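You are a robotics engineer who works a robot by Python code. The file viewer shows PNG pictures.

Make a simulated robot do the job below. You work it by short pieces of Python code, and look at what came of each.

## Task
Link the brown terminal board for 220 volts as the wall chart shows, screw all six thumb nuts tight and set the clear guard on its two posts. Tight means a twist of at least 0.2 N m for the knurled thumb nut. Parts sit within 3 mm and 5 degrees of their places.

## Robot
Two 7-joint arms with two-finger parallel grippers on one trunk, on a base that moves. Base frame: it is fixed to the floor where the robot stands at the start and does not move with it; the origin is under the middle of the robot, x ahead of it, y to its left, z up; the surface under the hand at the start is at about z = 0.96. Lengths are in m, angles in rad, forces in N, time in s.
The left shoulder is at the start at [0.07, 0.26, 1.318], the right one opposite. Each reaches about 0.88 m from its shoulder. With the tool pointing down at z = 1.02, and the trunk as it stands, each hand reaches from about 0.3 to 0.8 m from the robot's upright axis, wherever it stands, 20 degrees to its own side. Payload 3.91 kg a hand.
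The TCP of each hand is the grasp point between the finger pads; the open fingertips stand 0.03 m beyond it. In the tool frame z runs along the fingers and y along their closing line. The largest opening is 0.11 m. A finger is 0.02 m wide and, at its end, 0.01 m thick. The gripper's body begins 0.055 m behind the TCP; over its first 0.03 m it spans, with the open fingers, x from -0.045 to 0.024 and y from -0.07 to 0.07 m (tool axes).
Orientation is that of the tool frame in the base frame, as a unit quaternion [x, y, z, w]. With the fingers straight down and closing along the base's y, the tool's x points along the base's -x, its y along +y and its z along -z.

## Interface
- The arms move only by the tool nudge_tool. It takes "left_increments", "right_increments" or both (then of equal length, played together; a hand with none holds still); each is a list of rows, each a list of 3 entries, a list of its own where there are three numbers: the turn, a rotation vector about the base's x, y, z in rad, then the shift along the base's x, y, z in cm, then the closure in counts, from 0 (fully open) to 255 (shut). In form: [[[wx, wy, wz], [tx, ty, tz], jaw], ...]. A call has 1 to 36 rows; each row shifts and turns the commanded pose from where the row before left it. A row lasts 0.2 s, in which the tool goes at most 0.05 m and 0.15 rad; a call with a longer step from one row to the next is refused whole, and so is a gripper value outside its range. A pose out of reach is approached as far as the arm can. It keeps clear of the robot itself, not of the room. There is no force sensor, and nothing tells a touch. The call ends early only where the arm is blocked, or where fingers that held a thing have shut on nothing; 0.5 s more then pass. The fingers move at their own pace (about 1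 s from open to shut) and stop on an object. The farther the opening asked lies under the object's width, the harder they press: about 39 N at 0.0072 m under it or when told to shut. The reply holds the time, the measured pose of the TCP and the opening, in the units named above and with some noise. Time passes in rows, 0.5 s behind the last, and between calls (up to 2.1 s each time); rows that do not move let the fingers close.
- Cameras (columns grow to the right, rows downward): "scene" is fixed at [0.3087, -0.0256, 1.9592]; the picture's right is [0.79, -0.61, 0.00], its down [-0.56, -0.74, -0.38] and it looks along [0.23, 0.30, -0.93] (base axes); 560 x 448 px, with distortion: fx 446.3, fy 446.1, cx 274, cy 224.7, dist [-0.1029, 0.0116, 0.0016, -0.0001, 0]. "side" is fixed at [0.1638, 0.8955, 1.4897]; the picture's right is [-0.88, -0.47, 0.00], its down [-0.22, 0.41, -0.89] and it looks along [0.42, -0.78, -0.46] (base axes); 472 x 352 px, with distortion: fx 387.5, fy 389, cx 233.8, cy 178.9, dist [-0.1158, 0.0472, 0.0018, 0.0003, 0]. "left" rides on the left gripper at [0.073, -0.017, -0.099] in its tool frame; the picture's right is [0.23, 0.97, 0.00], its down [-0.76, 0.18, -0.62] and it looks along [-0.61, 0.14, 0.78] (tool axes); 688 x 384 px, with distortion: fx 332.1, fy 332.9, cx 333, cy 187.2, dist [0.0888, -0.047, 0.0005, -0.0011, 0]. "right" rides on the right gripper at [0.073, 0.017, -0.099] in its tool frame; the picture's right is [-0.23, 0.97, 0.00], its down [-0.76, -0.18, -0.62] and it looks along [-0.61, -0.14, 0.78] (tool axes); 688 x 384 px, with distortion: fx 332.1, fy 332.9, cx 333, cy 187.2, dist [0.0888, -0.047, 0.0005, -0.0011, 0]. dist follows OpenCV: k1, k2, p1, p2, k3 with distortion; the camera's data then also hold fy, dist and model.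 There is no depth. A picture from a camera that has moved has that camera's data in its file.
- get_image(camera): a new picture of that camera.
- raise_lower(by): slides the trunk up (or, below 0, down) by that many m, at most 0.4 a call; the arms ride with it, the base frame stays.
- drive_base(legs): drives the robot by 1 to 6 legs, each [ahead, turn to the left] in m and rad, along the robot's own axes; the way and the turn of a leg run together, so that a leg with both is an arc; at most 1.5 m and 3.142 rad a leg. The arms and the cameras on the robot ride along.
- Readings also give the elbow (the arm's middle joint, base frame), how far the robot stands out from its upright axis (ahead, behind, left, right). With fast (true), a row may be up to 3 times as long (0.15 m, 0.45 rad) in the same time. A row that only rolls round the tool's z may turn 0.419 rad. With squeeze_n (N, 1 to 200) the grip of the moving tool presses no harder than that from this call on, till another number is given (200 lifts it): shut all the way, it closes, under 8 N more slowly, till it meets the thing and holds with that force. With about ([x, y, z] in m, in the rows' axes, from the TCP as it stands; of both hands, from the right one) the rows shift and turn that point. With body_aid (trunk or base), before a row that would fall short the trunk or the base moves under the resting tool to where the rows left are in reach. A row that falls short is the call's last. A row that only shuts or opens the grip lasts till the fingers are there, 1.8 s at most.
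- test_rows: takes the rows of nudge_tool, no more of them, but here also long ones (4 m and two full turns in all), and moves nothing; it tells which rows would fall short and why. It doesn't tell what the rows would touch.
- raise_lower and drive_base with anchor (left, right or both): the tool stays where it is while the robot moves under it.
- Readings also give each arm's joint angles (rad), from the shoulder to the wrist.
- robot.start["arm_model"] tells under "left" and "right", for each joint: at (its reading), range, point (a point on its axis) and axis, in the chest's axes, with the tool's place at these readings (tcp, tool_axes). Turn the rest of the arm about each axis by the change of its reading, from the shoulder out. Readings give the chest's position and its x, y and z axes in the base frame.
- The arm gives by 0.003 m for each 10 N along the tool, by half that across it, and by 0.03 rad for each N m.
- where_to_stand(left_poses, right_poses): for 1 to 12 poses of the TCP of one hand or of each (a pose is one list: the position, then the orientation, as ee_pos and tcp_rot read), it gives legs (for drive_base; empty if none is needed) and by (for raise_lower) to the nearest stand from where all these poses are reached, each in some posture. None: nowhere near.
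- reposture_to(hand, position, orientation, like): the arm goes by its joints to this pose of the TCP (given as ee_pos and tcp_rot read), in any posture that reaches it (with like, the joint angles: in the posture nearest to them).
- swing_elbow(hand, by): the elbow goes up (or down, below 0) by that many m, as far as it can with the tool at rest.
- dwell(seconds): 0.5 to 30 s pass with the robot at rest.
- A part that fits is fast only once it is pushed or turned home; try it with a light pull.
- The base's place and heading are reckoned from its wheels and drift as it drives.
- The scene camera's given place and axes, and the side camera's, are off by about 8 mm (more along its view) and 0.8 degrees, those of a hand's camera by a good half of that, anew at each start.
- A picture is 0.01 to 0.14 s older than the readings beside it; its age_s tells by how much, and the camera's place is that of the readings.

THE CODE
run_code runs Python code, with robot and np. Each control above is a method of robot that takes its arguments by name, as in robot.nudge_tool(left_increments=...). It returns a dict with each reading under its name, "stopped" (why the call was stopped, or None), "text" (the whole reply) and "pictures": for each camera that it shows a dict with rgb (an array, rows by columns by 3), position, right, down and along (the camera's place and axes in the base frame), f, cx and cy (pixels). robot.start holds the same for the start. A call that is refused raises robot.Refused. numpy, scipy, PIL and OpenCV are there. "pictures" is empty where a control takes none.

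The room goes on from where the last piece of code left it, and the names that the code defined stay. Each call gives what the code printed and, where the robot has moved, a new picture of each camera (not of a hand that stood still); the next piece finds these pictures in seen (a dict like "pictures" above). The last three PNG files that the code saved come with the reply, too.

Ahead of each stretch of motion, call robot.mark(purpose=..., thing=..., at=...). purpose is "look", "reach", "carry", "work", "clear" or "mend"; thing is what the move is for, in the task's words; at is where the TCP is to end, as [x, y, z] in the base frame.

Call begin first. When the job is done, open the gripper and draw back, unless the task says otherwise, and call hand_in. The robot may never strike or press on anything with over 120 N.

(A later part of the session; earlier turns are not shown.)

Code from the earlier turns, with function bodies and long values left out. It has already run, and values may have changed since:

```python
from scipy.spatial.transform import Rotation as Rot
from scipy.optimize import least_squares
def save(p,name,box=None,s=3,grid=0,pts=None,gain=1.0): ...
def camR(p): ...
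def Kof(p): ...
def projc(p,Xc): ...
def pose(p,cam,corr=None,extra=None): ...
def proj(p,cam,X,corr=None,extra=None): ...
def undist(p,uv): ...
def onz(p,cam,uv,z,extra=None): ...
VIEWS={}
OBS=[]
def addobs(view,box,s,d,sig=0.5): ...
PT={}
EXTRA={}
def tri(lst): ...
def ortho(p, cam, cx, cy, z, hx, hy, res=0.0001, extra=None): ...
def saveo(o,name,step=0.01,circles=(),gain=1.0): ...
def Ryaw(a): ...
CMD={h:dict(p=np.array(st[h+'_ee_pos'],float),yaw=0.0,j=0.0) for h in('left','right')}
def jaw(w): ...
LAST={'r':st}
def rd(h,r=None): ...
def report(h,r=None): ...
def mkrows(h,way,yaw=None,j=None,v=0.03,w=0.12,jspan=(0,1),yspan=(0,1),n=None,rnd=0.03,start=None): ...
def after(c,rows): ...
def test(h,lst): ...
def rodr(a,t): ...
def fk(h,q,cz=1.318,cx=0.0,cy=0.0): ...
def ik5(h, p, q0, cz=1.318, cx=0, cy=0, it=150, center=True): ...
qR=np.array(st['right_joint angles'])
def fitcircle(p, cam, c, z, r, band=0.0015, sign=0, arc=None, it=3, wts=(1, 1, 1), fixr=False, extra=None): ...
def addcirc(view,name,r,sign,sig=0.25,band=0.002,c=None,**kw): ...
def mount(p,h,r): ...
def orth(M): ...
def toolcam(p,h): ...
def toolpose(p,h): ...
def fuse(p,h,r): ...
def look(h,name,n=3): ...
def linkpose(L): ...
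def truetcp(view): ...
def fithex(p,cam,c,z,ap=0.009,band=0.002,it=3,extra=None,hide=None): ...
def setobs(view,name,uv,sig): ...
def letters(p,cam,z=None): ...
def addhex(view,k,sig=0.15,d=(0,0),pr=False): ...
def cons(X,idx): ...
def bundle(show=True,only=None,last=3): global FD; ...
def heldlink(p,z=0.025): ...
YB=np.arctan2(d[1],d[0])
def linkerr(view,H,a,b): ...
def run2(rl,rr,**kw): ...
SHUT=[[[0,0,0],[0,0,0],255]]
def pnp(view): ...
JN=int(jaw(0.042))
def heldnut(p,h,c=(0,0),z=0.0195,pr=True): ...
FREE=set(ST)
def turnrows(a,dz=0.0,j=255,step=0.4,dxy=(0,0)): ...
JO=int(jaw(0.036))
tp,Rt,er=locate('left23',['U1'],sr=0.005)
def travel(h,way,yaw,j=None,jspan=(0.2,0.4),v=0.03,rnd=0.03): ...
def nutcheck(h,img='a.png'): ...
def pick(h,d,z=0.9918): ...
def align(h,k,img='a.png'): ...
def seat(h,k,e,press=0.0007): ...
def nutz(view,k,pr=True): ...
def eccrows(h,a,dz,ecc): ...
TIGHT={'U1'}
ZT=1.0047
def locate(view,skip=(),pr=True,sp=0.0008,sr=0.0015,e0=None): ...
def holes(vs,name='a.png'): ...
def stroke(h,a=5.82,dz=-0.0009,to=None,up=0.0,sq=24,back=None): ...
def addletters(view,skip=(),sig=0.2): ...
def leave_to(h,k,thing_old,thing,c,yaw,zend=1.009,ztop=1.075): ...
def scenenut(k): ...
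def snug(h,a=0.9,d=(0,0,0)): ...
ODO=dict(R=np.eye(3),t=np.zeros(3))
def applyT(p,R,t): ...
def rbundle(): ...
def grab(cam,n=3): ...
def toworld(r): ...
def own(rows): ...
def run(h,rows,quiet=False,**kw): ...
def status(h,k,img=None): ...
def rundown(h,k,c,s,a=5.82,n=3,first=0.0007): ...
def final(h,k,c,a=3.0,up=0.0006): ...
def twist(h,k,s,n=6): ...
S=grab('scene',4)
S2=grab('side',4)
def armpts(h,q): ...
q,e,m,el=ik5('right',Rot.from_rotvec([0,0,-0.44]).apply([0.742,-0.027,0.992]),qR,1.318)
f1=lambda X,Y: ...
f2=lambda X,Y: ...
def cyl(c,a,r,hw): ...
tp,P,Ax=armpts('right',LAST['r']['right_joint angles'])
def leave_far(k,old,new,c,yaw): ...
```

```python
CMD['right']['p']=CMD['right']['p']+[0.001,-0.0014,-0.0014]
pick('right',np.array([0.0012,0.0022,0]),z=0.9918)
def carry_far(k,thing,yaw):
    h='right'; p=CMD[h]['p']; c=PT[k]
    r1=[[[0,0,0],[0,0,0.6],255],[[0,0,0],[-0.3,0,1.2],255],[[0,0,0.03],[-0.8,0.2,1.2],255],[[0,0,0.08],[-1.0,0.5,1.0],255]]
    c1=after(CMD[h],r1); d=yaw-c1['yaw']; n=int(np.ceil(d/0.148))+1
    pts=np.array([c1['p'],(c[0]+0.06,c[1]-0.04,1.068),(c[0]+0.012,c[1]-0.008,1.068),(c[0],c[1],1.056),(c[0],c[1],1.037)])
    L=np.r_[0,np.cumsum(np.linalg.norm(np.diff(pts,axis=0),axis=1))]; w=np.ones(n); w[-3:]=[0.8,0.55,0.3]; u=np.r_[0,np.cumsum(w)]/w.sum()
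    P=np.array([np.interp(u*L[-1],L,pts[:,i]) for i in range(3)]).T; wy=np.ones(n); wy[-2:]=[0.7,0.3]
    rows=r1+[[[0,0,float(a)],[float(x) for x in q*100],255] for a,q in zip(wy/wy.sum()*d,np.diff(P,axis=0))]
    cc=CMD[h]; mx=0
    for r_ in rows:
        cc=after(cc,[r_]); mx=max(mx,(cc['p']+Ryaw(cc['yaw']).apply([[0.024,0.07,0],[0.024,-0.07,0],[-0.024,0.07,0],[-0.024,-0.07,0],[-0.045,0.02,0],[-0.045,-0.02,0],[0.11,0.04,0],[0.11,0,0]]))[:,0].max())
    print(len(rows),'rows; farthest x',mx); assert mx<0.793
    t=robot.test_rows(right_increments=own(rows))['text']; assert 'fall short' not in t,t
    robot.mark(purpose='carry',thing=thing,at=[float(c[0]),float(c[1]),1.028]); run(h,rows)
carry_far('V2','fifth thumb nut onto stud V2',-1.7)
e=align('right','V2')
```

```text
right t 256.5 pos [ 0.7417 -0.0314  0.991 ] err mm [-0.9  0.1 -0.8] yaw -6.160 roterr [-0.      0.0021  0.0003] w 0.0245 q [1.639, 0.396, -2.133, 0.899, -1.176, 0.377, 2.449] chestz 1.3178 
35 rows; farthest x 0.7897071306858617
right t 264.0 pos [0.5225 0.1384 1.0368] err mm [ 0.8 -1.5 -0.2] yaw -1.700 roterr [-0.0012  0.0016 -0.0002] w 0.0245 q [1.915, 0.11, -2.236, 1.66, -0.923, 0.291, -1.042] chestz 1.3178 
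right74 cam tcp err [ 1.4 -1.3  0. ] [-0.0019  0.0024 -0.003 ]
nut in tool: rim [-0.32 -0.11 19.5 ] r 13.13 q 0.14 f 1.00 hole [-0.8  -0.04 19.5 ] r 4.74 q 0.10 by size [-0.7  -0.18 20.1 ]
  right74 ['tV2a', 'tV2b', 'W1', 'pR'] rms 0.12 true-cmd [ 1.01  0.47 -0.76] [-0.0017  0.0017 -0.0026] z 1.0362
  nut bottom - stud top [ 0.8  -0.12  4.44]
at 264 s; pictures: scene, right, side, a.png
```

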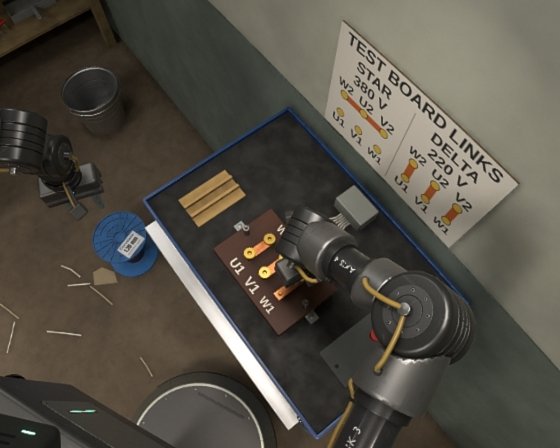

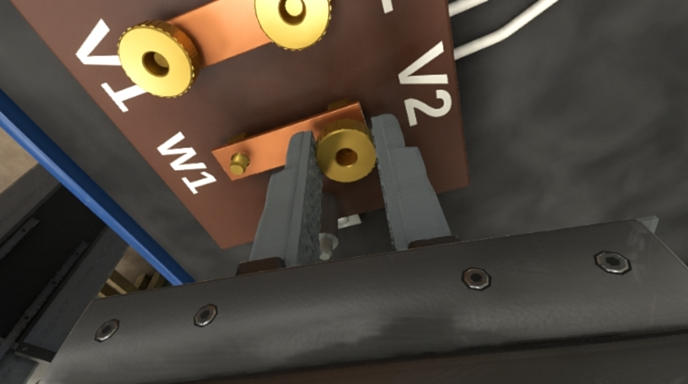

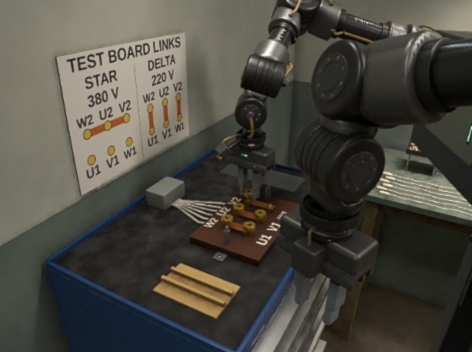

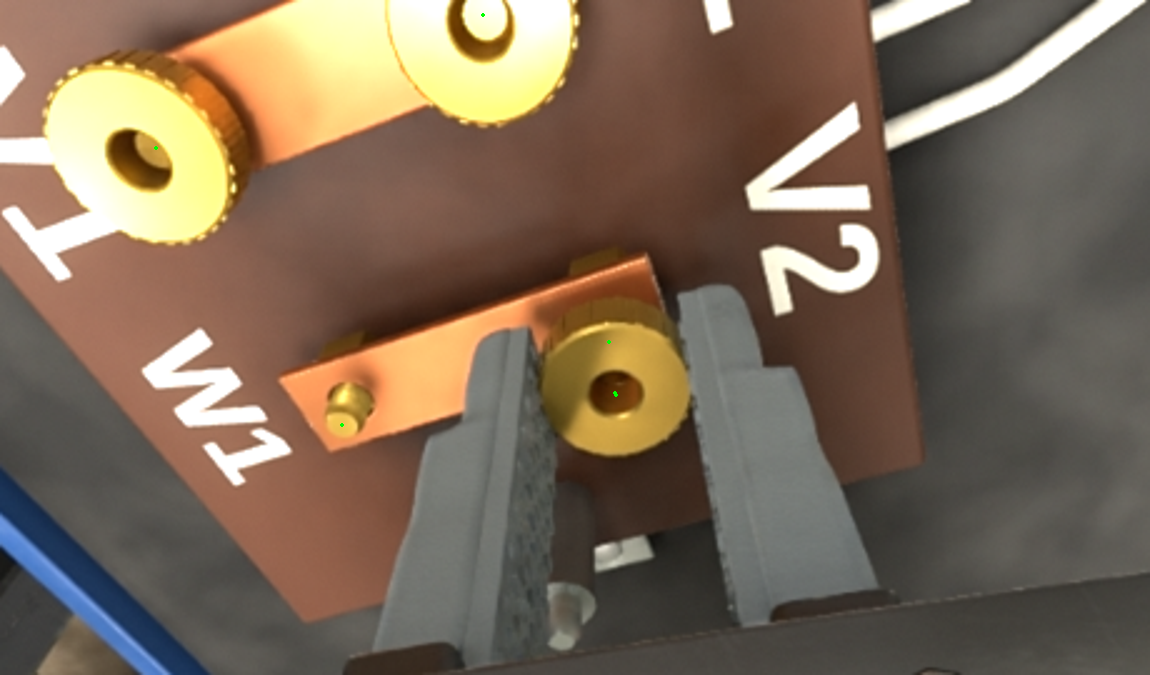

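```python
s=seat('right','V2',e); assert 1.0088<s['z']<1.0107
robot.mark(purpose='work',thing='fifth thumb nut on V2',at=[float(x) for x in CMD['right']['p']-[0,0,0.004]])
run('right',eccrows('right',-4.0,-0.0006,(-0.0005,0)))
s=status('right','V2','a.png')
```

```text
right t 264.9 pos [0.521  0.1406 1.0302] err mm [0.  0.6 1.2] yaw -1.700 roterr [-0.0024  0.0059 -0.0058] w 0.0245 q [1.871, 0.126, -2.183, 1.649, -0.979, 0.258, -1.061] chestz 1.3178 
nut in tool: rim [ 0.84  0.05 18.  ] r 12.93 q 0.10 f 1.00 hole [ 0.39  0.06 18.  ] r 4.67 q 0.06 by size [-0.73 -0.22 20.48]
  right75 ['tV2a', 'tV2b', 'W1', 'NV1'] rms 0.14 true-cmd [ 1.07 -0.26  0.12] [-0.002   0.0036 -0.0077] z 1.0292
  nut V2 top z 1.0104 (rim 1.0100 hole 1.0107) miss [ 0.18 -0.06] in tool [ 0.11 -0.03 18.8 ]
  lag by readings -0.0050
right t 267.3 pos [0.5213 0.1409 1.0283] err mm [ 0.8  1.6 -0.1] yaw -5.700 roterr [ 0.0012 -0.0038 -0.0034] w 0.0245 q [1.71, 0.197, -1.89, 1.604, -1.276, 0.122, 2.834] chestz 1.3154 
nut in tool: rim [ 0.83  0.12 18.  ] r 12.84 q 0.14 f 0.86 hole [ 0.33  0.04 18.  ] r 4.71 q 0.07 by size [-1.22 -0.23 21.25]
  right76 ['pR', 'NU2'] rms 0.11 true-cmd [1.   0.48 0.12] [ 0.0008 -0.0044  0.0203] z 1.0286
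  nut V2 top z 1.0093 (rim 1.0089 hole 1.0097) miss [ 0.03 -0.07] in tool [-0.24 -0.06 19.31]
  lag by readings -0.0047
at 267 s; pictures: scene, right, side, a.png
```

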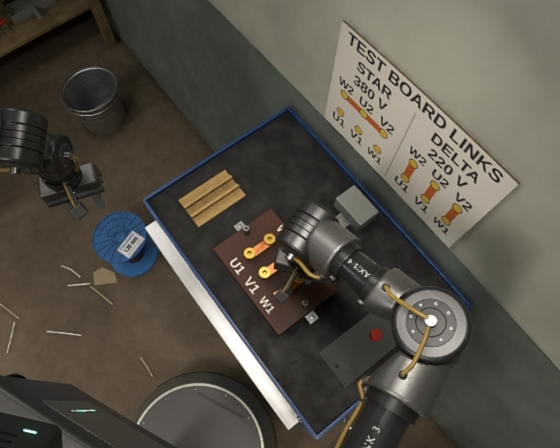

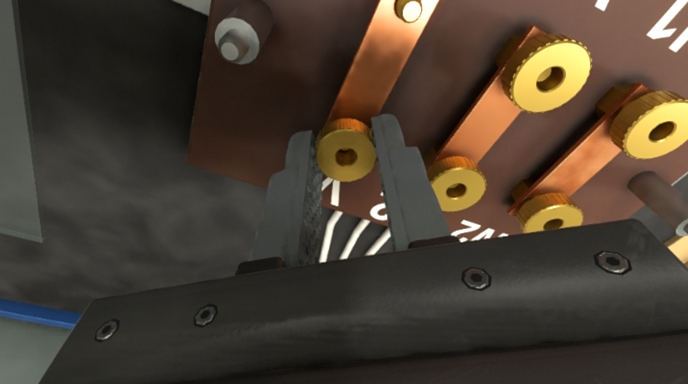

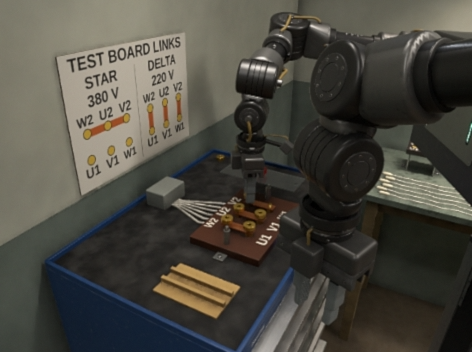

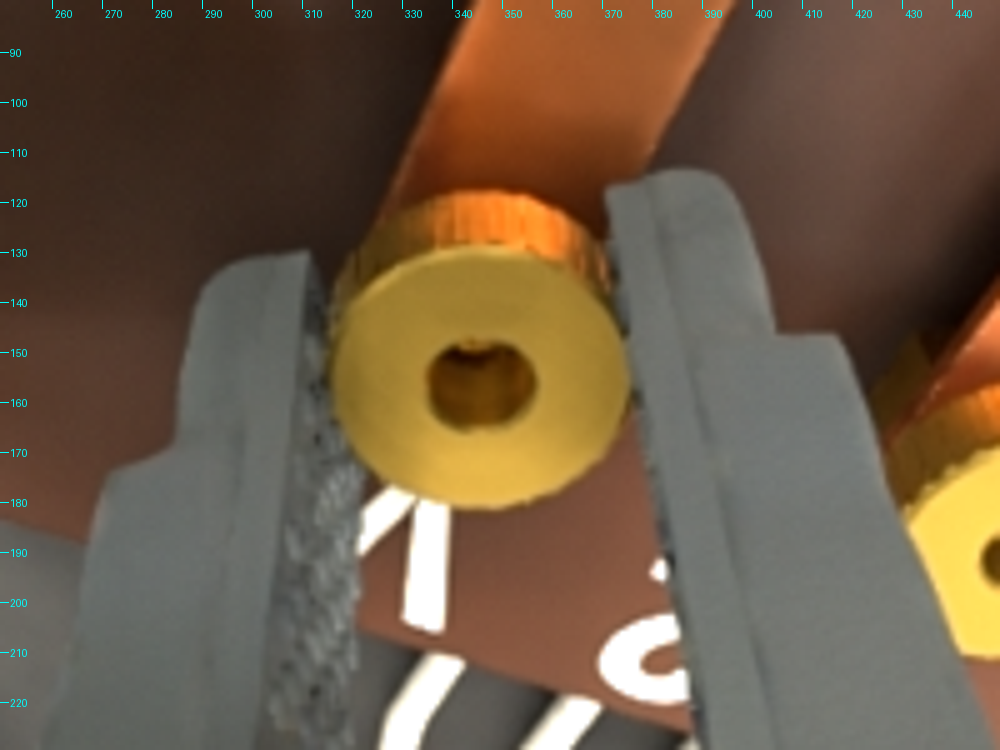

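```python
import inspect
_loc=locate
def locate(view,skip=(),pr=True,sp=0.0008,sr=0.0015):
    tp,Rt,er=_loc(view,skip,False,sp,sr); p,c=VIEWS[view]; ex=EXTRA[view]; have=[o[1] for o in OBS if o[0]==view]
    for k in TIGHT-set(skip):
        if 'N'+k in have: continue
        uv=proj(p,c,PT['N'+k],None,ex)[0]
        if not(18<uv[0]<670 and 18<uv[1]<260): continue
        X,rr,q,f=fitcircle(p,c,PT['N'+k],ZT,0.0045,0.0018,1,wts=(1,1,0),extra=ex)
        if q<0.12 and abs(rr-0.0045)<0.0004 and f>0.7: setobs(view,'N'+k,proj(p,c,X,None,ex)[0],0.5)
    os_=[o for o in OBS if o[0]==view and o[1] in PT]; X=np.array([PT[o[1]] for o in os_]); uv=np.array([o[2] for o in os_]); sg=np.array([o[3] for o in os_])[:,None]
    arm=p['position']-toolpose(p,c)[0]; conv=lambda e:np.r_[e[:3],e[3:]+np.cross(e[:3],arm)]
    s=least_squares(lambda e:np.r_[((proj(p,c,X,None,conv(e))-uv)/sg).ravel(),e/[0.0015,0.0015,0.02,sp,sp,0.0008]],np.r_[ex[:3],ex[3:]-np.cross(ex[:3],arm)],loss='soft_l1',f_scale=2,x_scale=0.001)
    EXTRA[view]=conv(s.x); tp,Rt=truetcp(view); er=(Rot.from_matrix(Rt)*Ryaw(CMD[c]['yaw']).inv()).as_rotvec()
    if pr: print(' ',view,[o[1] for o in os_],'rms %.2f'%np.sqrt(np.mean((proj(p,c,X,None,EXTRA[view])-uv)**2)),'true-cmd',np.round((tp-CMD[c]['p'])*1000,2),er,'z %.4f'%tp[2])
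    return tp,Rt,er
s=status('right','V2')
c=PT['V2'][:2]+[-0.0009,-0.0002]
s=rundown('right','V2',c,s,first=0.0)
```

```text
nut in tool: rim [ 0.83  0.14 18.  ] r 12.83 q 0.13 f 0.86 hole [ 0.71  0.09 18.  ] r 4.44 q 0.17 by size [-1.33 -0.23 21.42]
  right77 ['pR', 'NU2', 'NU1', 'NV1', 'NW2'] rms 0.26 true-cmd [ 1.06  0.46 -0.17] [ 0.0015 -0.005   0.0226] z 1.0283
  nut V2 top z 1.0091 (rim 1.0087 hole 1.0095) miss [ 0.04 -0.09] in tool [-0.18 -0.05 19.19]
  lag by readings -0.0047
right t 275.0 pos [0.5205 0.1397 1.0266] err mm [-0.4 -0.  -0.9] yaw -5.700 roterr [-0.0018 -0.0005 -0.0015] w 0.0245 q [1.71, 0.199, -1.901, 1.604, -1.265, 0.124, 2.833] chestz 1.3161 
nut in tool: rim [-0.49  0.19 18.  ] r 13.00 q 0.13 f 0.86 hole [-0.5   0.02 18.  ] r 4.47 q 0.10 by size [-1.62  0.   19.76]
  right78 ['W1', 'pR', 'NU2', 'NU1', 'NV1'] rms 0.32 true-cmd [-0.05 -0.46 -1.09] [ 0.0007 -0.0022  0.0015] z 1.0264
  nut V2 top z 1.0074 (rim 1.0074 hole 1.0075) miss [ 0.01 -0.03] in tool [-1.11  0.   18.96]
  lag by readings -0.0024
right t 282.7 pos [0.5202 0.1398 1.0252] err mm [-0.7  0.1 -1.4] yaw -5.700 roterr [-0.0007 -0.0043 -0.0034] w 0.0245 q [1.7, 0.197, -1.892, 1.6, -1.274, 0.113, 2.831] chestz 1.3176 
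nut in tool: rim [-0.69  0.12 18.  ] r 12.99 q 0.14 f 0.86 hole [-1.19 -0.07 18.  ] r 4.78 q 0.07 by size [-1.91 -0.08 19.89]
  right79 ['W1', 'pR', 'NU2', 'NV1'] rms 0.32 true-cmd [-0.09 -0.51 -1.65] [-0.0004 -0.0041  0.0043] z 1.0250
  nut V2 top z 1.0064 (rim 1.0063 hole 1.0065) miss [ 0.03 -0.06] in tool [-1.15  0.02 18.62]
  lag by readings -0.0037
right t 290.6 pos [0.5202 0.1403 1.0229] err mm [-0.7  0.6 -3.1] yaw -5.700 roterr [-0.0013 -0.0024 -0.0053] w 0.0245 q [1.7, 0.195, -1.899, 1.597, -1.265, 0.117, 2.833] chestz 1.3172 
nut in tool: rim [-1.22 -0.07 18.  ] r 13.12 q 0.14 f 0.86 hole [-1.26 -0.2  18.  ] r 4.49 q 0.10 by size [-1.67 -0.14 18.69]
  right80 ['W1', 'pR', 'NU2', 'NV1'] rms 0.34 true-cmd [ 0.11 -0.37 -3.28] [-0.0019 -0.0027  0.0039] z 1.0228
  nut V2 top z 1.0053 (rim 1.0052 hole 1.0053) miss [ 0.07 -0.16] in tool [-0.92 -0.08 17.51]
  lag by readings -0.0064
at 291 s; pictures: scene, right, side, a.png
```

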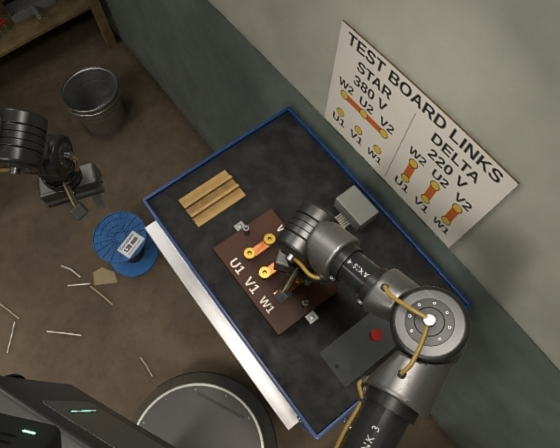

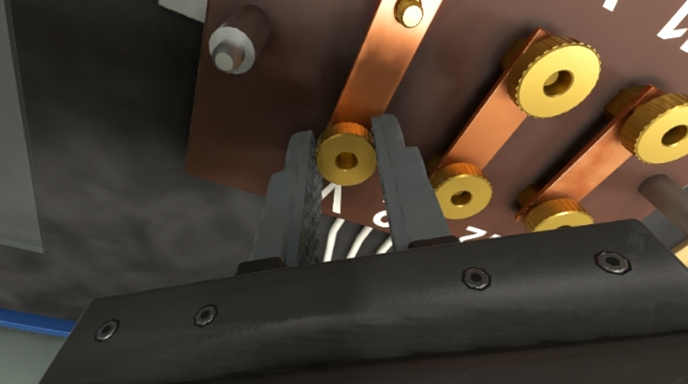

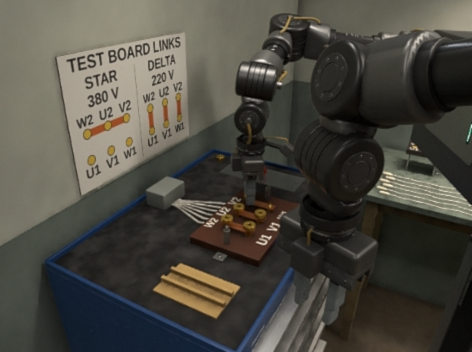

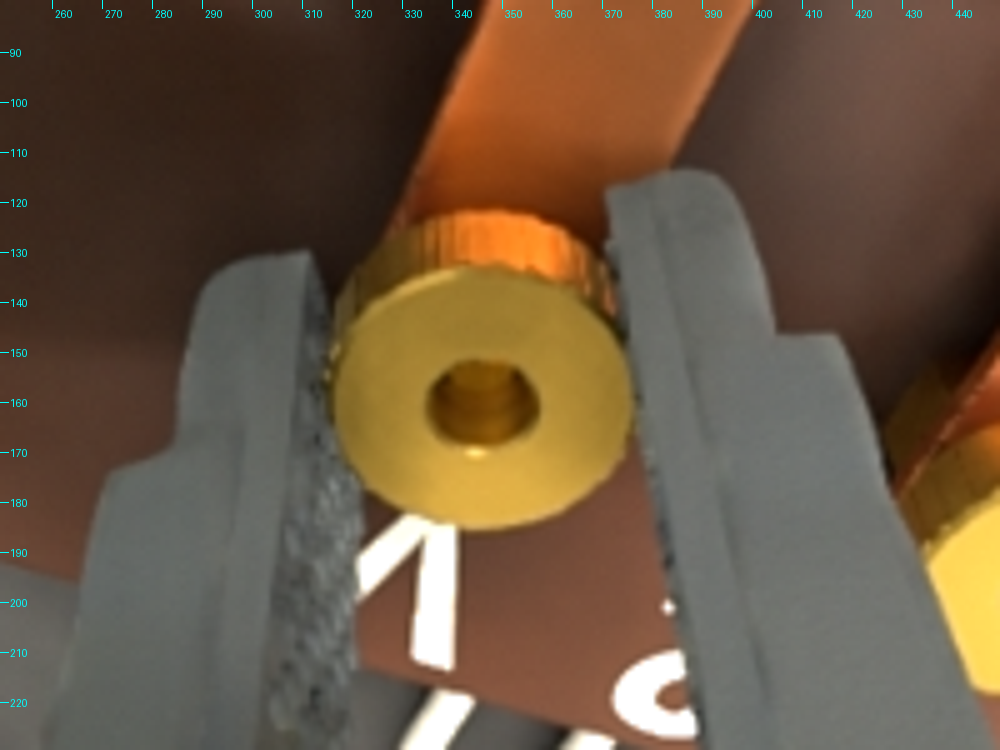

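```python
def final(h,k,c,a=3.0,up=0.0006):
    d=np.r_[np.array(c)-CMD[h]['p'][:2],up]
    run(h,[[[0,0,0],[0,0,0],JO]]+turnrows(a+0.8,d[2],j=JO,step=0.417,dxy=d[:2])+SHUT+turnrows(-(a-0.35),-0.0005,step=0.41)+[[[0,0,-x],[0,0,0],255] for x in(0.2,0.1,0.05)],squeeze_n=39)
    s=status(h,k,'a.png')
    for i in range(5):
        if s['load']>0.009: break
        run(h,turnrows(-0.15,step=0.08),squeeze_n=39); s=status(h,k,'a.png')
    return s
s=final('right','V2',c+[0.0005,0.0003],a=5.0,up=0.0018)
```

```text
right t 298.7 pos [0.5215 0.1404 1.0239] err mm [ 0.1  0.4 -3.4] yaw -4.900 roterr [-0.0012  0.0016  0.0057] w 0.0247 q [1.724, 0.19, -1.937, 1.604, -1.23, 0.14, 2.03] chestz 1.3172 
nut in tool: rim [-0.77  0.14 18.  ] r 12.88 q 0.13 f 1.00 hole [-1.27  0.08 18.  ] r 4.67 q 0.06 by size [-2.63 -0.17 20.89]
  right81 ['tU1b', 'tV1a', 'tV2b', 'W1', 'pR', 'NU2', 'NV1'] rms 0.39 true-cmd [ 0.   -1.95 -2.88] [0.0002 0.0009 0.013 ] z 1.0245
  nut V2 top z 1.0051 (rim 1.0047 hole 1.0055) miss [-0.05  0.02] in tool [-1.9  -0.03 19.37]
  lag by readings 0.0063
right t 299.4 pos [0.5216 0.1409 1.0238] err mm [ 0.2  0.9 -3.5] yaw -5.050 roterr [-0.0011  0.0017  0.0033] w 0.0244 q [1.71, 0.194, -1.913, 1.597, -1.255, 0.129, 2.176] chestz 1.3171 
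nut in tool: rim [-0.26  0.19 18.  ] r 12.89 q 0.11 f 0.94 hole [-0.76  0.11 18.  ] r 4.68 q 0.07 by size [-2.03 -0.11 20.77]
  right82 ['tU1b', 'tV1a', 'tU2a', 'tV2b', 'W1', 'NV1'] rms 0.21 true-cmd [ 0.05 -1.22 -2.95] [-0.0009  0.0022  0.0179] z 1.0244
  nut V2 top z 1.0053 (rim 1.0049 hole 1.0057) miss [-0.04  0.02] in tool [-1.21  0.03 19.09]
  lag by readings 0.0023
right t 300.0 pos [0.5214 0.1406 1.0238] err mm [ 0.   0.6 -3.5] yaw -5.200 roterr [ 0.0011 -0.0016  0.0162] w 0.0243 q [1.745, 0.185, -1.965, 1.614, -1.203, 0.155, 2.335] chestz 1.3156 
nut in tool: rim [-0.56  0.15 18.  ] r 12.87 q 0.12 f 0.93 hole [-1.15  0.12 18.  ] r 4.62 q 0.13 by size [-2.52 -0.17 21.04]
  right83 ['tU1a', 'tU1b', 'tV1a', 'tU2a', 'tU2b', 'W1', 'pR', 'NV1'] rms 0.26 true-cmd [-0.36 -1.65 -2.9 ] [ 0.0023 -0.0003  0.0285] z 1.0245
  nut V2 top z 1.0052 (rim 1.0047 hole 1.0056) miss [ 0. -0.] in tool [-1.68 -0.01 19.27]
  lag by readings 0.0161
at 300 s; pictures: scene, right, side, a.png
```

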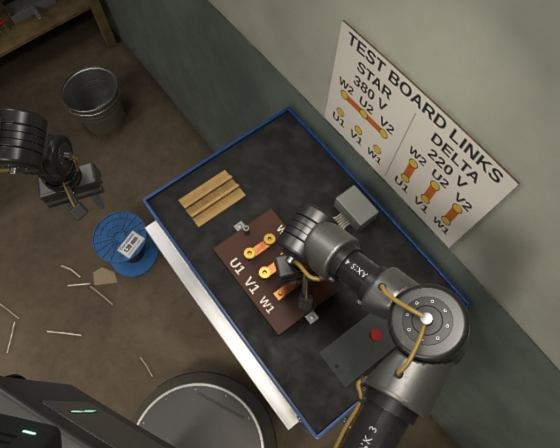

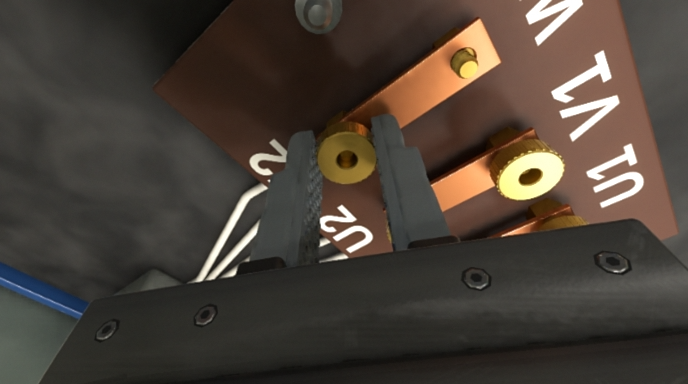

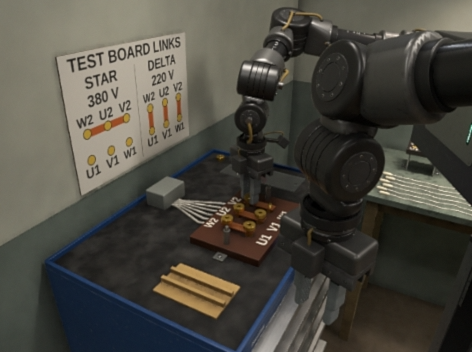

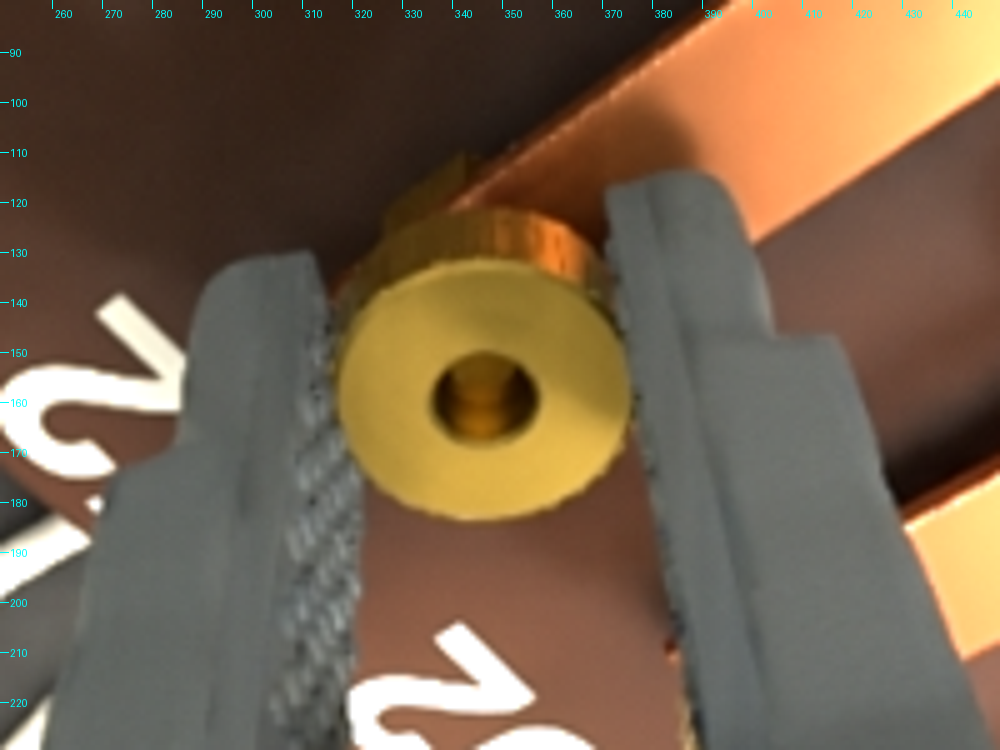

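```python
CMD['right']['p']=CMD['right']['p']+[0,0,-0.003]
leave_far('V2','fifth thumb nut','sixth thumb nut',PT['nF']+[0.001,0.0005,0],-6.16)
d=nutcheck('right')
```

```text
right t 300.8 pos [0.5215 0.1408 1.0236] err mm [ 0.1  0.8 -0.7] yaw -5.200 roterr [0.0001 0.0001 0.0029] w 0.0363 q [1.742, 0.185, -1.963, 1.611, -1.204, 0.154, 2.346] chestz 1.3156 
nut in tool: rim [-0.42  0.14 18.  ] r 12.93 q 0.10 f 0.90 hole [-0.58  0.27 18.  ] r 4.43 q 0.10 by size [-1.96 -0.11 20.4 ]
  right84 ['tU1a', 'tU1b', 'tV1a', 'tU2a', 'tU2b', 'W1', 'pR', 'NV1'] rms 0.33 true-cmd [-0.26 -1.45 -0.28] [0.0039 0.0009 0.0031] z 1.0241
  nut V2 top z 1.0046 (rim 1.0045 hole 1.0047) miss [-0.05  0.03] in tool [-1.45  0.05 19.48]
  lag by readings 0.0022
right t 305.1 pos [ 0.7364 -0.0927  1.0147] err mm [-0.5 -0.2  1.7] yaw -6.160 roterr [ 0.0002 -0.0019  0.0023] w 0.0432 q [1.726, 0.569, -2.147, 1.112, -1.178, 0.328, 2.454] chestz 1.3171 
right85 cam tcp err [-0.3 -0.9  2. ] [-0.0015  0.0007  0.0013]
nut in tool: rim [-1.11 -0.04 41.84] r 13.06 q 0.07 f 1.00 hole [-1.18 -0.11 41.84] r 4.35 q 0.04 by size [-1.93 -0.18 43.36]
shift needed mm [ 1.2  -0.33  0.  ]
at 305 s; pictures: scene, right, side, a.png
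```

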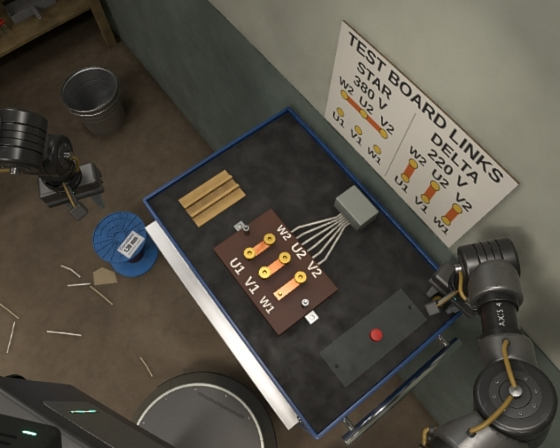

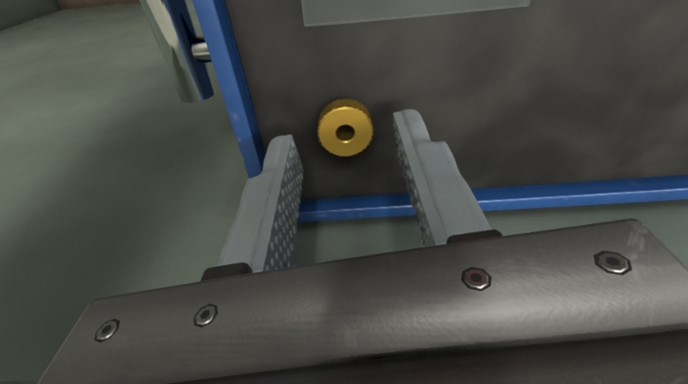

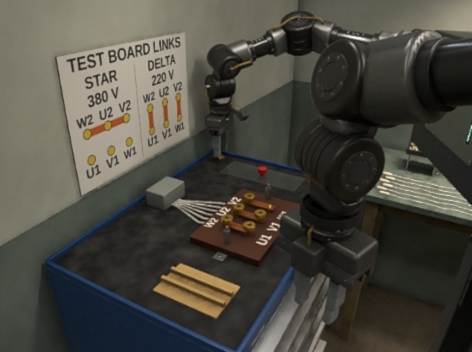

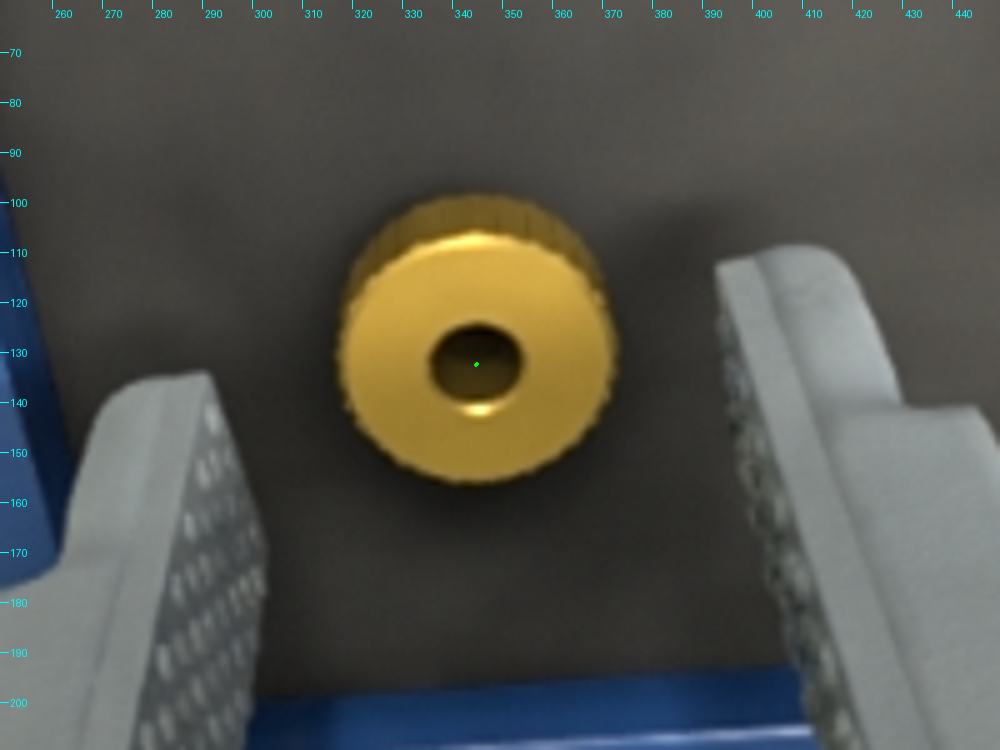

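```python
CMD['right']['p']=CMD['right']['p']+[0,0,0.001]
pick('right',np.array([0.0017,0.0001,0]),z=0.9918)
carry_far('W1','sixth thumb nut onto stud W1',-1.6)
e=align('right','W1')
```

```text
right t 307.5 pos [ 0.7376 -0.0912  0.9922] err mm [-1.   1.2  0.4] yaw -6.160 roterr [-0.0018 -0.002   0.0043] w 0.025 q [1.677, 0.559, -2.143, 1.075, -1.148, 0.316, 2.443] chestz 1.3171 
36 rows; farthest x 0.7857033297444286
right t 315.3 pos [0.4635 0.1385 1.0358] err mm [-2.1 -2.1 -1.2] yaw -1.600 roterr [ 0.0001  0.0001 -0.0012] w 0.0249 q [1.936, 0.077, -2.197, 1.84, -0.909, 0.206, -0.955] chestz 1.3169 
right86 cam tcp err [-1.7 -2.  -0.2] [ 0.0005  0.0007 -0.0032]
nut in tool: rim [-1.38 -0.15 19.5 ] r 13.13 q 0.10 f 0.99 hole [-1.9  -0.17 19.5 ] r 4.80 q 0.07 by size [-1.8  -0.22 20.15]
  right86 ['tV2a', 'tV2b', 'NV2'] rms 0.22 true-cmd [-0.71 -0.59 -0.83] [ 0.0004 -0.0003 -0.0027] z 1.0362
  nut bottom - stud top [-0.91 -2.22  4.38]
at 315 s; pictures: scene, right, side, a.png
```

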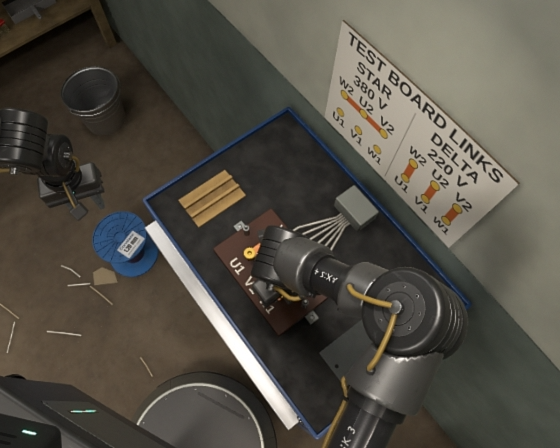

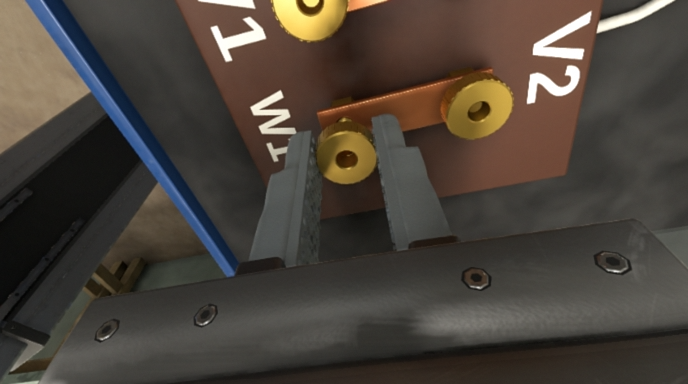

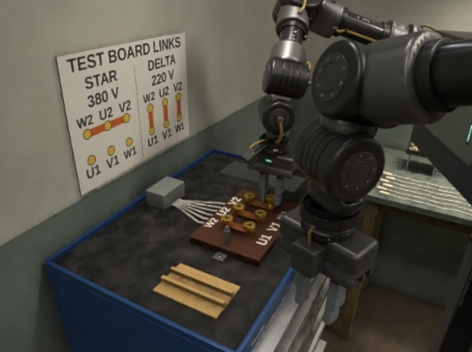

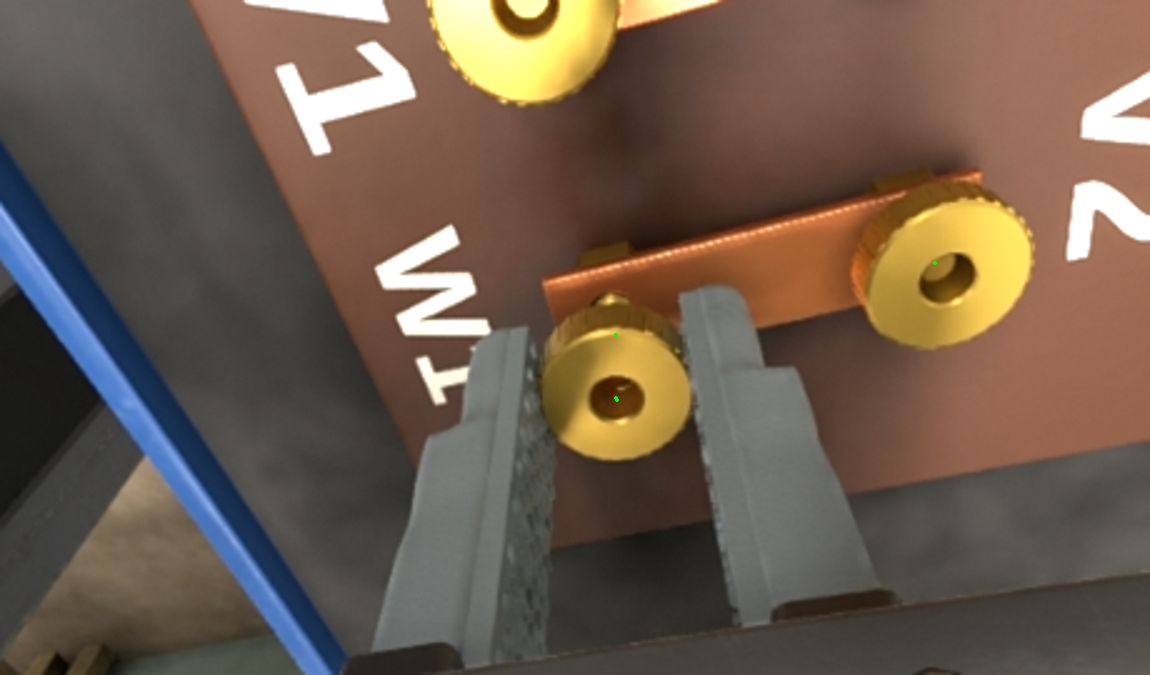

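```python
v='right86'; p=VIEWS[v][0]; th=np.linspace(0,2*np.pi,25); k='W1'
L=letters(p,'right',PT['tU1a'][2]); print(L,PT['tV1b'])
l=L[np.argmin(np.hypot(L[:,0]-0.429,L[:,1]-0.186))]; setobs(v,'tV1b',proj(p,'right',[l[0],l[1],PT['tU1a'][2]])[0],0.3); pnp(v)
pts=np.r_[np.c_[PT[k][0]+0.004*np.cos(th),PT[k][1]+0.004*np.sin(th),np.full(25,0.9907)],np.c_[PT[k][0]+0.0097*np.cos(th[::4]+YB),PT[k][1]+0.0097*np.sin(th[::4]+YB),np.full(7,0.9772)]]
save(p,'a.png',(300,80,400,190),9,pts=proj(p,'right',pts,None,EXTRA[v]),gain=1.5)
tp,Rt=truetcp(v); e=tp+Rt@np.array([-0.0016,-0.00015,0.0333])-PT[k]; print(e*1000)
```

```text
Traceback (most recent call last):
  File "code84", line 3, in <module>
    L=letters(p,'right',PT['tU1a'][2]); print(L,PT['tV1b'])
                                                ~~^^^^^^^^
KeyError: 'tV1b'
at 315 s; pictures: none, as the robot has not moved
```

```python
pts=np.r_[np.c_[PT[k][0]+0.004*np.cos(th),PT[k][1]+0.004*np.sin(th),np.full(25,0.9907)],np.c_[PT[k][0]+0.0097*np.cos(th[::4]+YB),PT[k][1]+0.0097*np.sin(th[::4]+YB),np.full(7,0.9772)]]
save(p,'a.png',(300,80,400,190),9,pts=proj(p,'right',pts,None,EXTRA[v]),gain=1.5)
```

```text
at 315 s; pictures: a.png
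```

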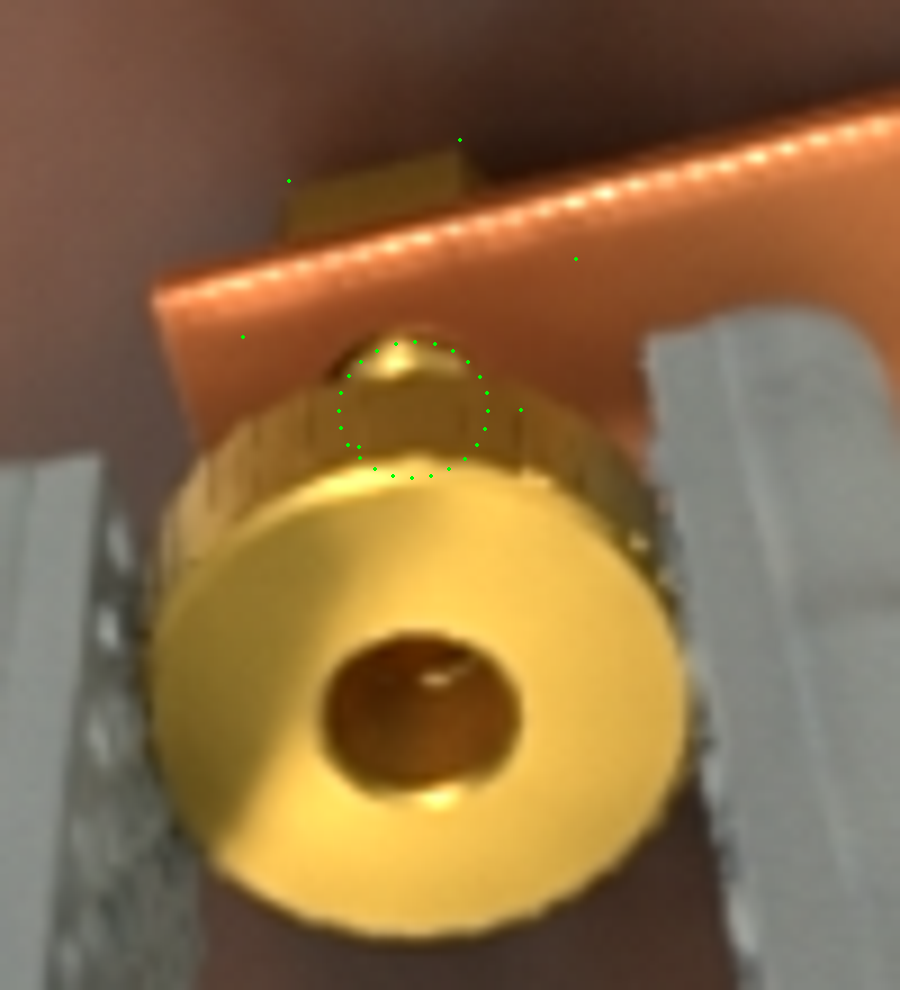

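```python
s=seat('right','W1',e+[0.0002,0.0001,0]); assert 1.0088<s['z']<1.0108
robot.mark(purpose='work',thing='sixth thumb nut on W1',at=[float(x) for x in CMD['right']['p']-[0,0,0.004]])
run('right',eccrows('right',-3.95,-0.0006,(-0.001,0)))
s=status('right','W1','a.png')
```

```text
right t 316.3 pos [0.4653 0.1418 1.0288] err mm [-1.1 -1.  -0.3] yaw -1.600 roterr [ 0.0001  0.0001 -0.004 ] w 0.0249 q [1.922, 0.068, -2.203, 1.822, -0.908, 0.199, -0.962] chestz 1.3169 
nut in tool: rim [-0.54 -0.01 18.  ] r 12.98 q 0.10 f 1.00 hole [-1.12 -0.02 18.  ] r 4.73 q 0.03 by size [-1.81 -0.23 19.97]
  right87 ['tV2a', 'tV2b', 'NV2'] rms 0.30 true-cmd [-0.78 -1.01  0.73] [ 0.0008 -0.0012 -0.0029] z 1.0298
  nut W1 top z 1.0114 (rim 1.0110 hole 1.0119) miss [-0.14  0.03] in tool [-1.09 -0.06 18.41]
  lag by readings -0.0050
Traceback (most recent call last):
  File "code86", line 2, in <module>
    s=seat('right','W1',e+[0.0002,0.0001,0]); assert 1.0088<s['z']<1.0108
                                                     ^^^^^^^^^^^^^^^^^^^^
AssertionError
at 316 s; pictures: scene, right, side, a.png
```

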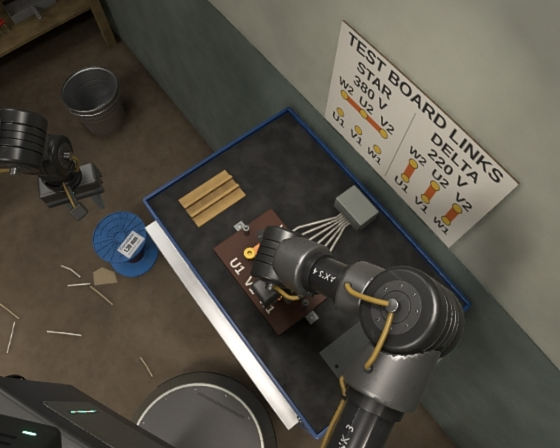

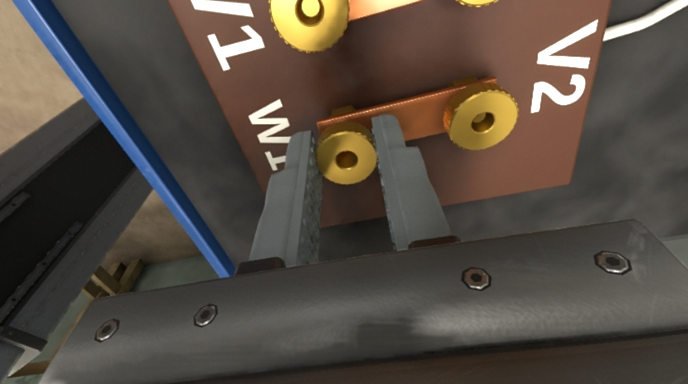

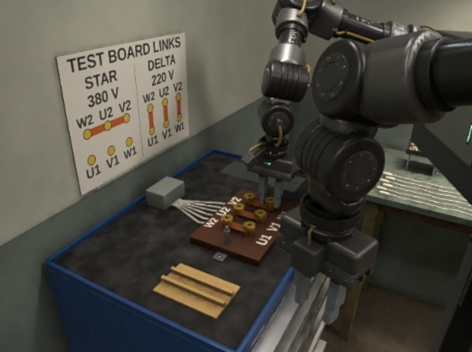

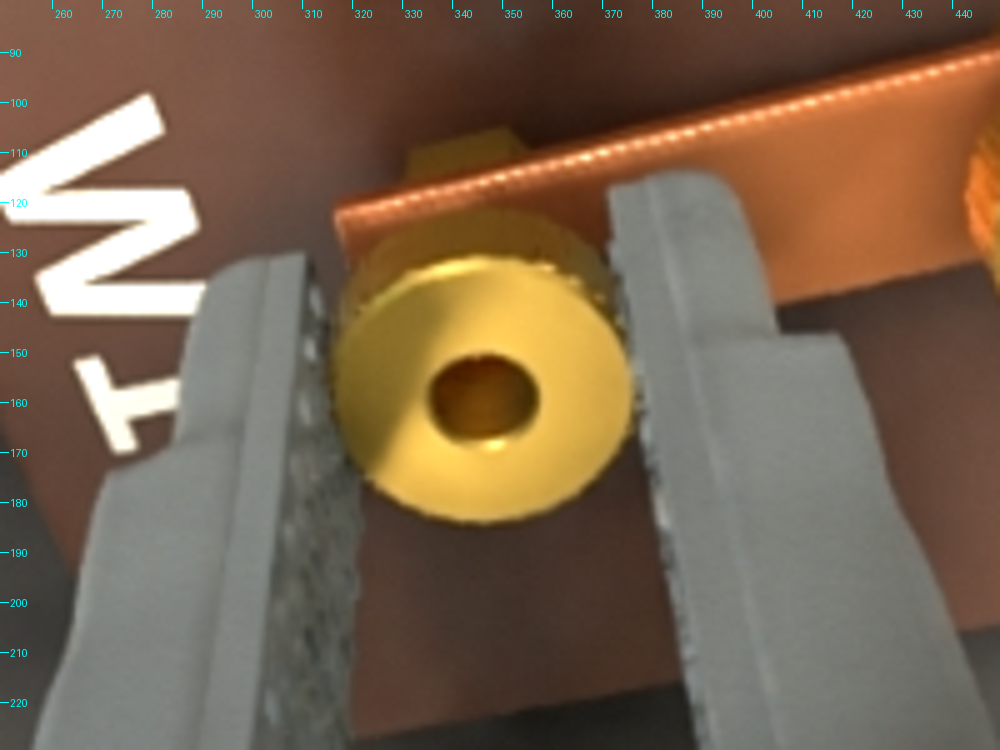

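```python
robot.mark(purpose='work',thing='sixth thumb nut on W1',at=[float(x) for x in CMD['right']['p']-[0,0,0.004]])
run('right',[[[0,0,0],[0,0.04,-0.06],255]]+eccrows('right',-3.95,-0.0006,(-0.001,0)))
s=status('right','W1','a.png')
```

```text
right t 318.9 pos [0.4651 0.1407 1.0288] err mm [-0.5 -0.8  0.9] yaw -5.550 roterr [-0.0011 -0.0025 -0.0009] w 0.0247 q [1.731, 0.161, -1.899, 1.787, -1.244, 0.087, 2.896] chestz 1.3173 
nut in tool: rim [-0.31  0.04 18.  ] r 12.90 q 0.15 f 0.94 hole [-0.25  0.09 18.  ] r 4.42 q 0.10 by size [-2.03 -0.25 20.68]
  right88 ['tU1a', 'tU1b', 'tV1a', 'pR', 'NV1'] rms 0.21 true-cmd [-0.84 -1.43  0.13] [ 0.0012 -0.0034  0.0137] z 1.0280
  nut W1 top z 1.0089 (rim 1.0090 hole 1.0089) miss [-0.06  0.09] in tool [-1.01 -0.06 19.13]
  lag by readings -0.0014
at 319 s; pictures: scene, right, side, a.png
```

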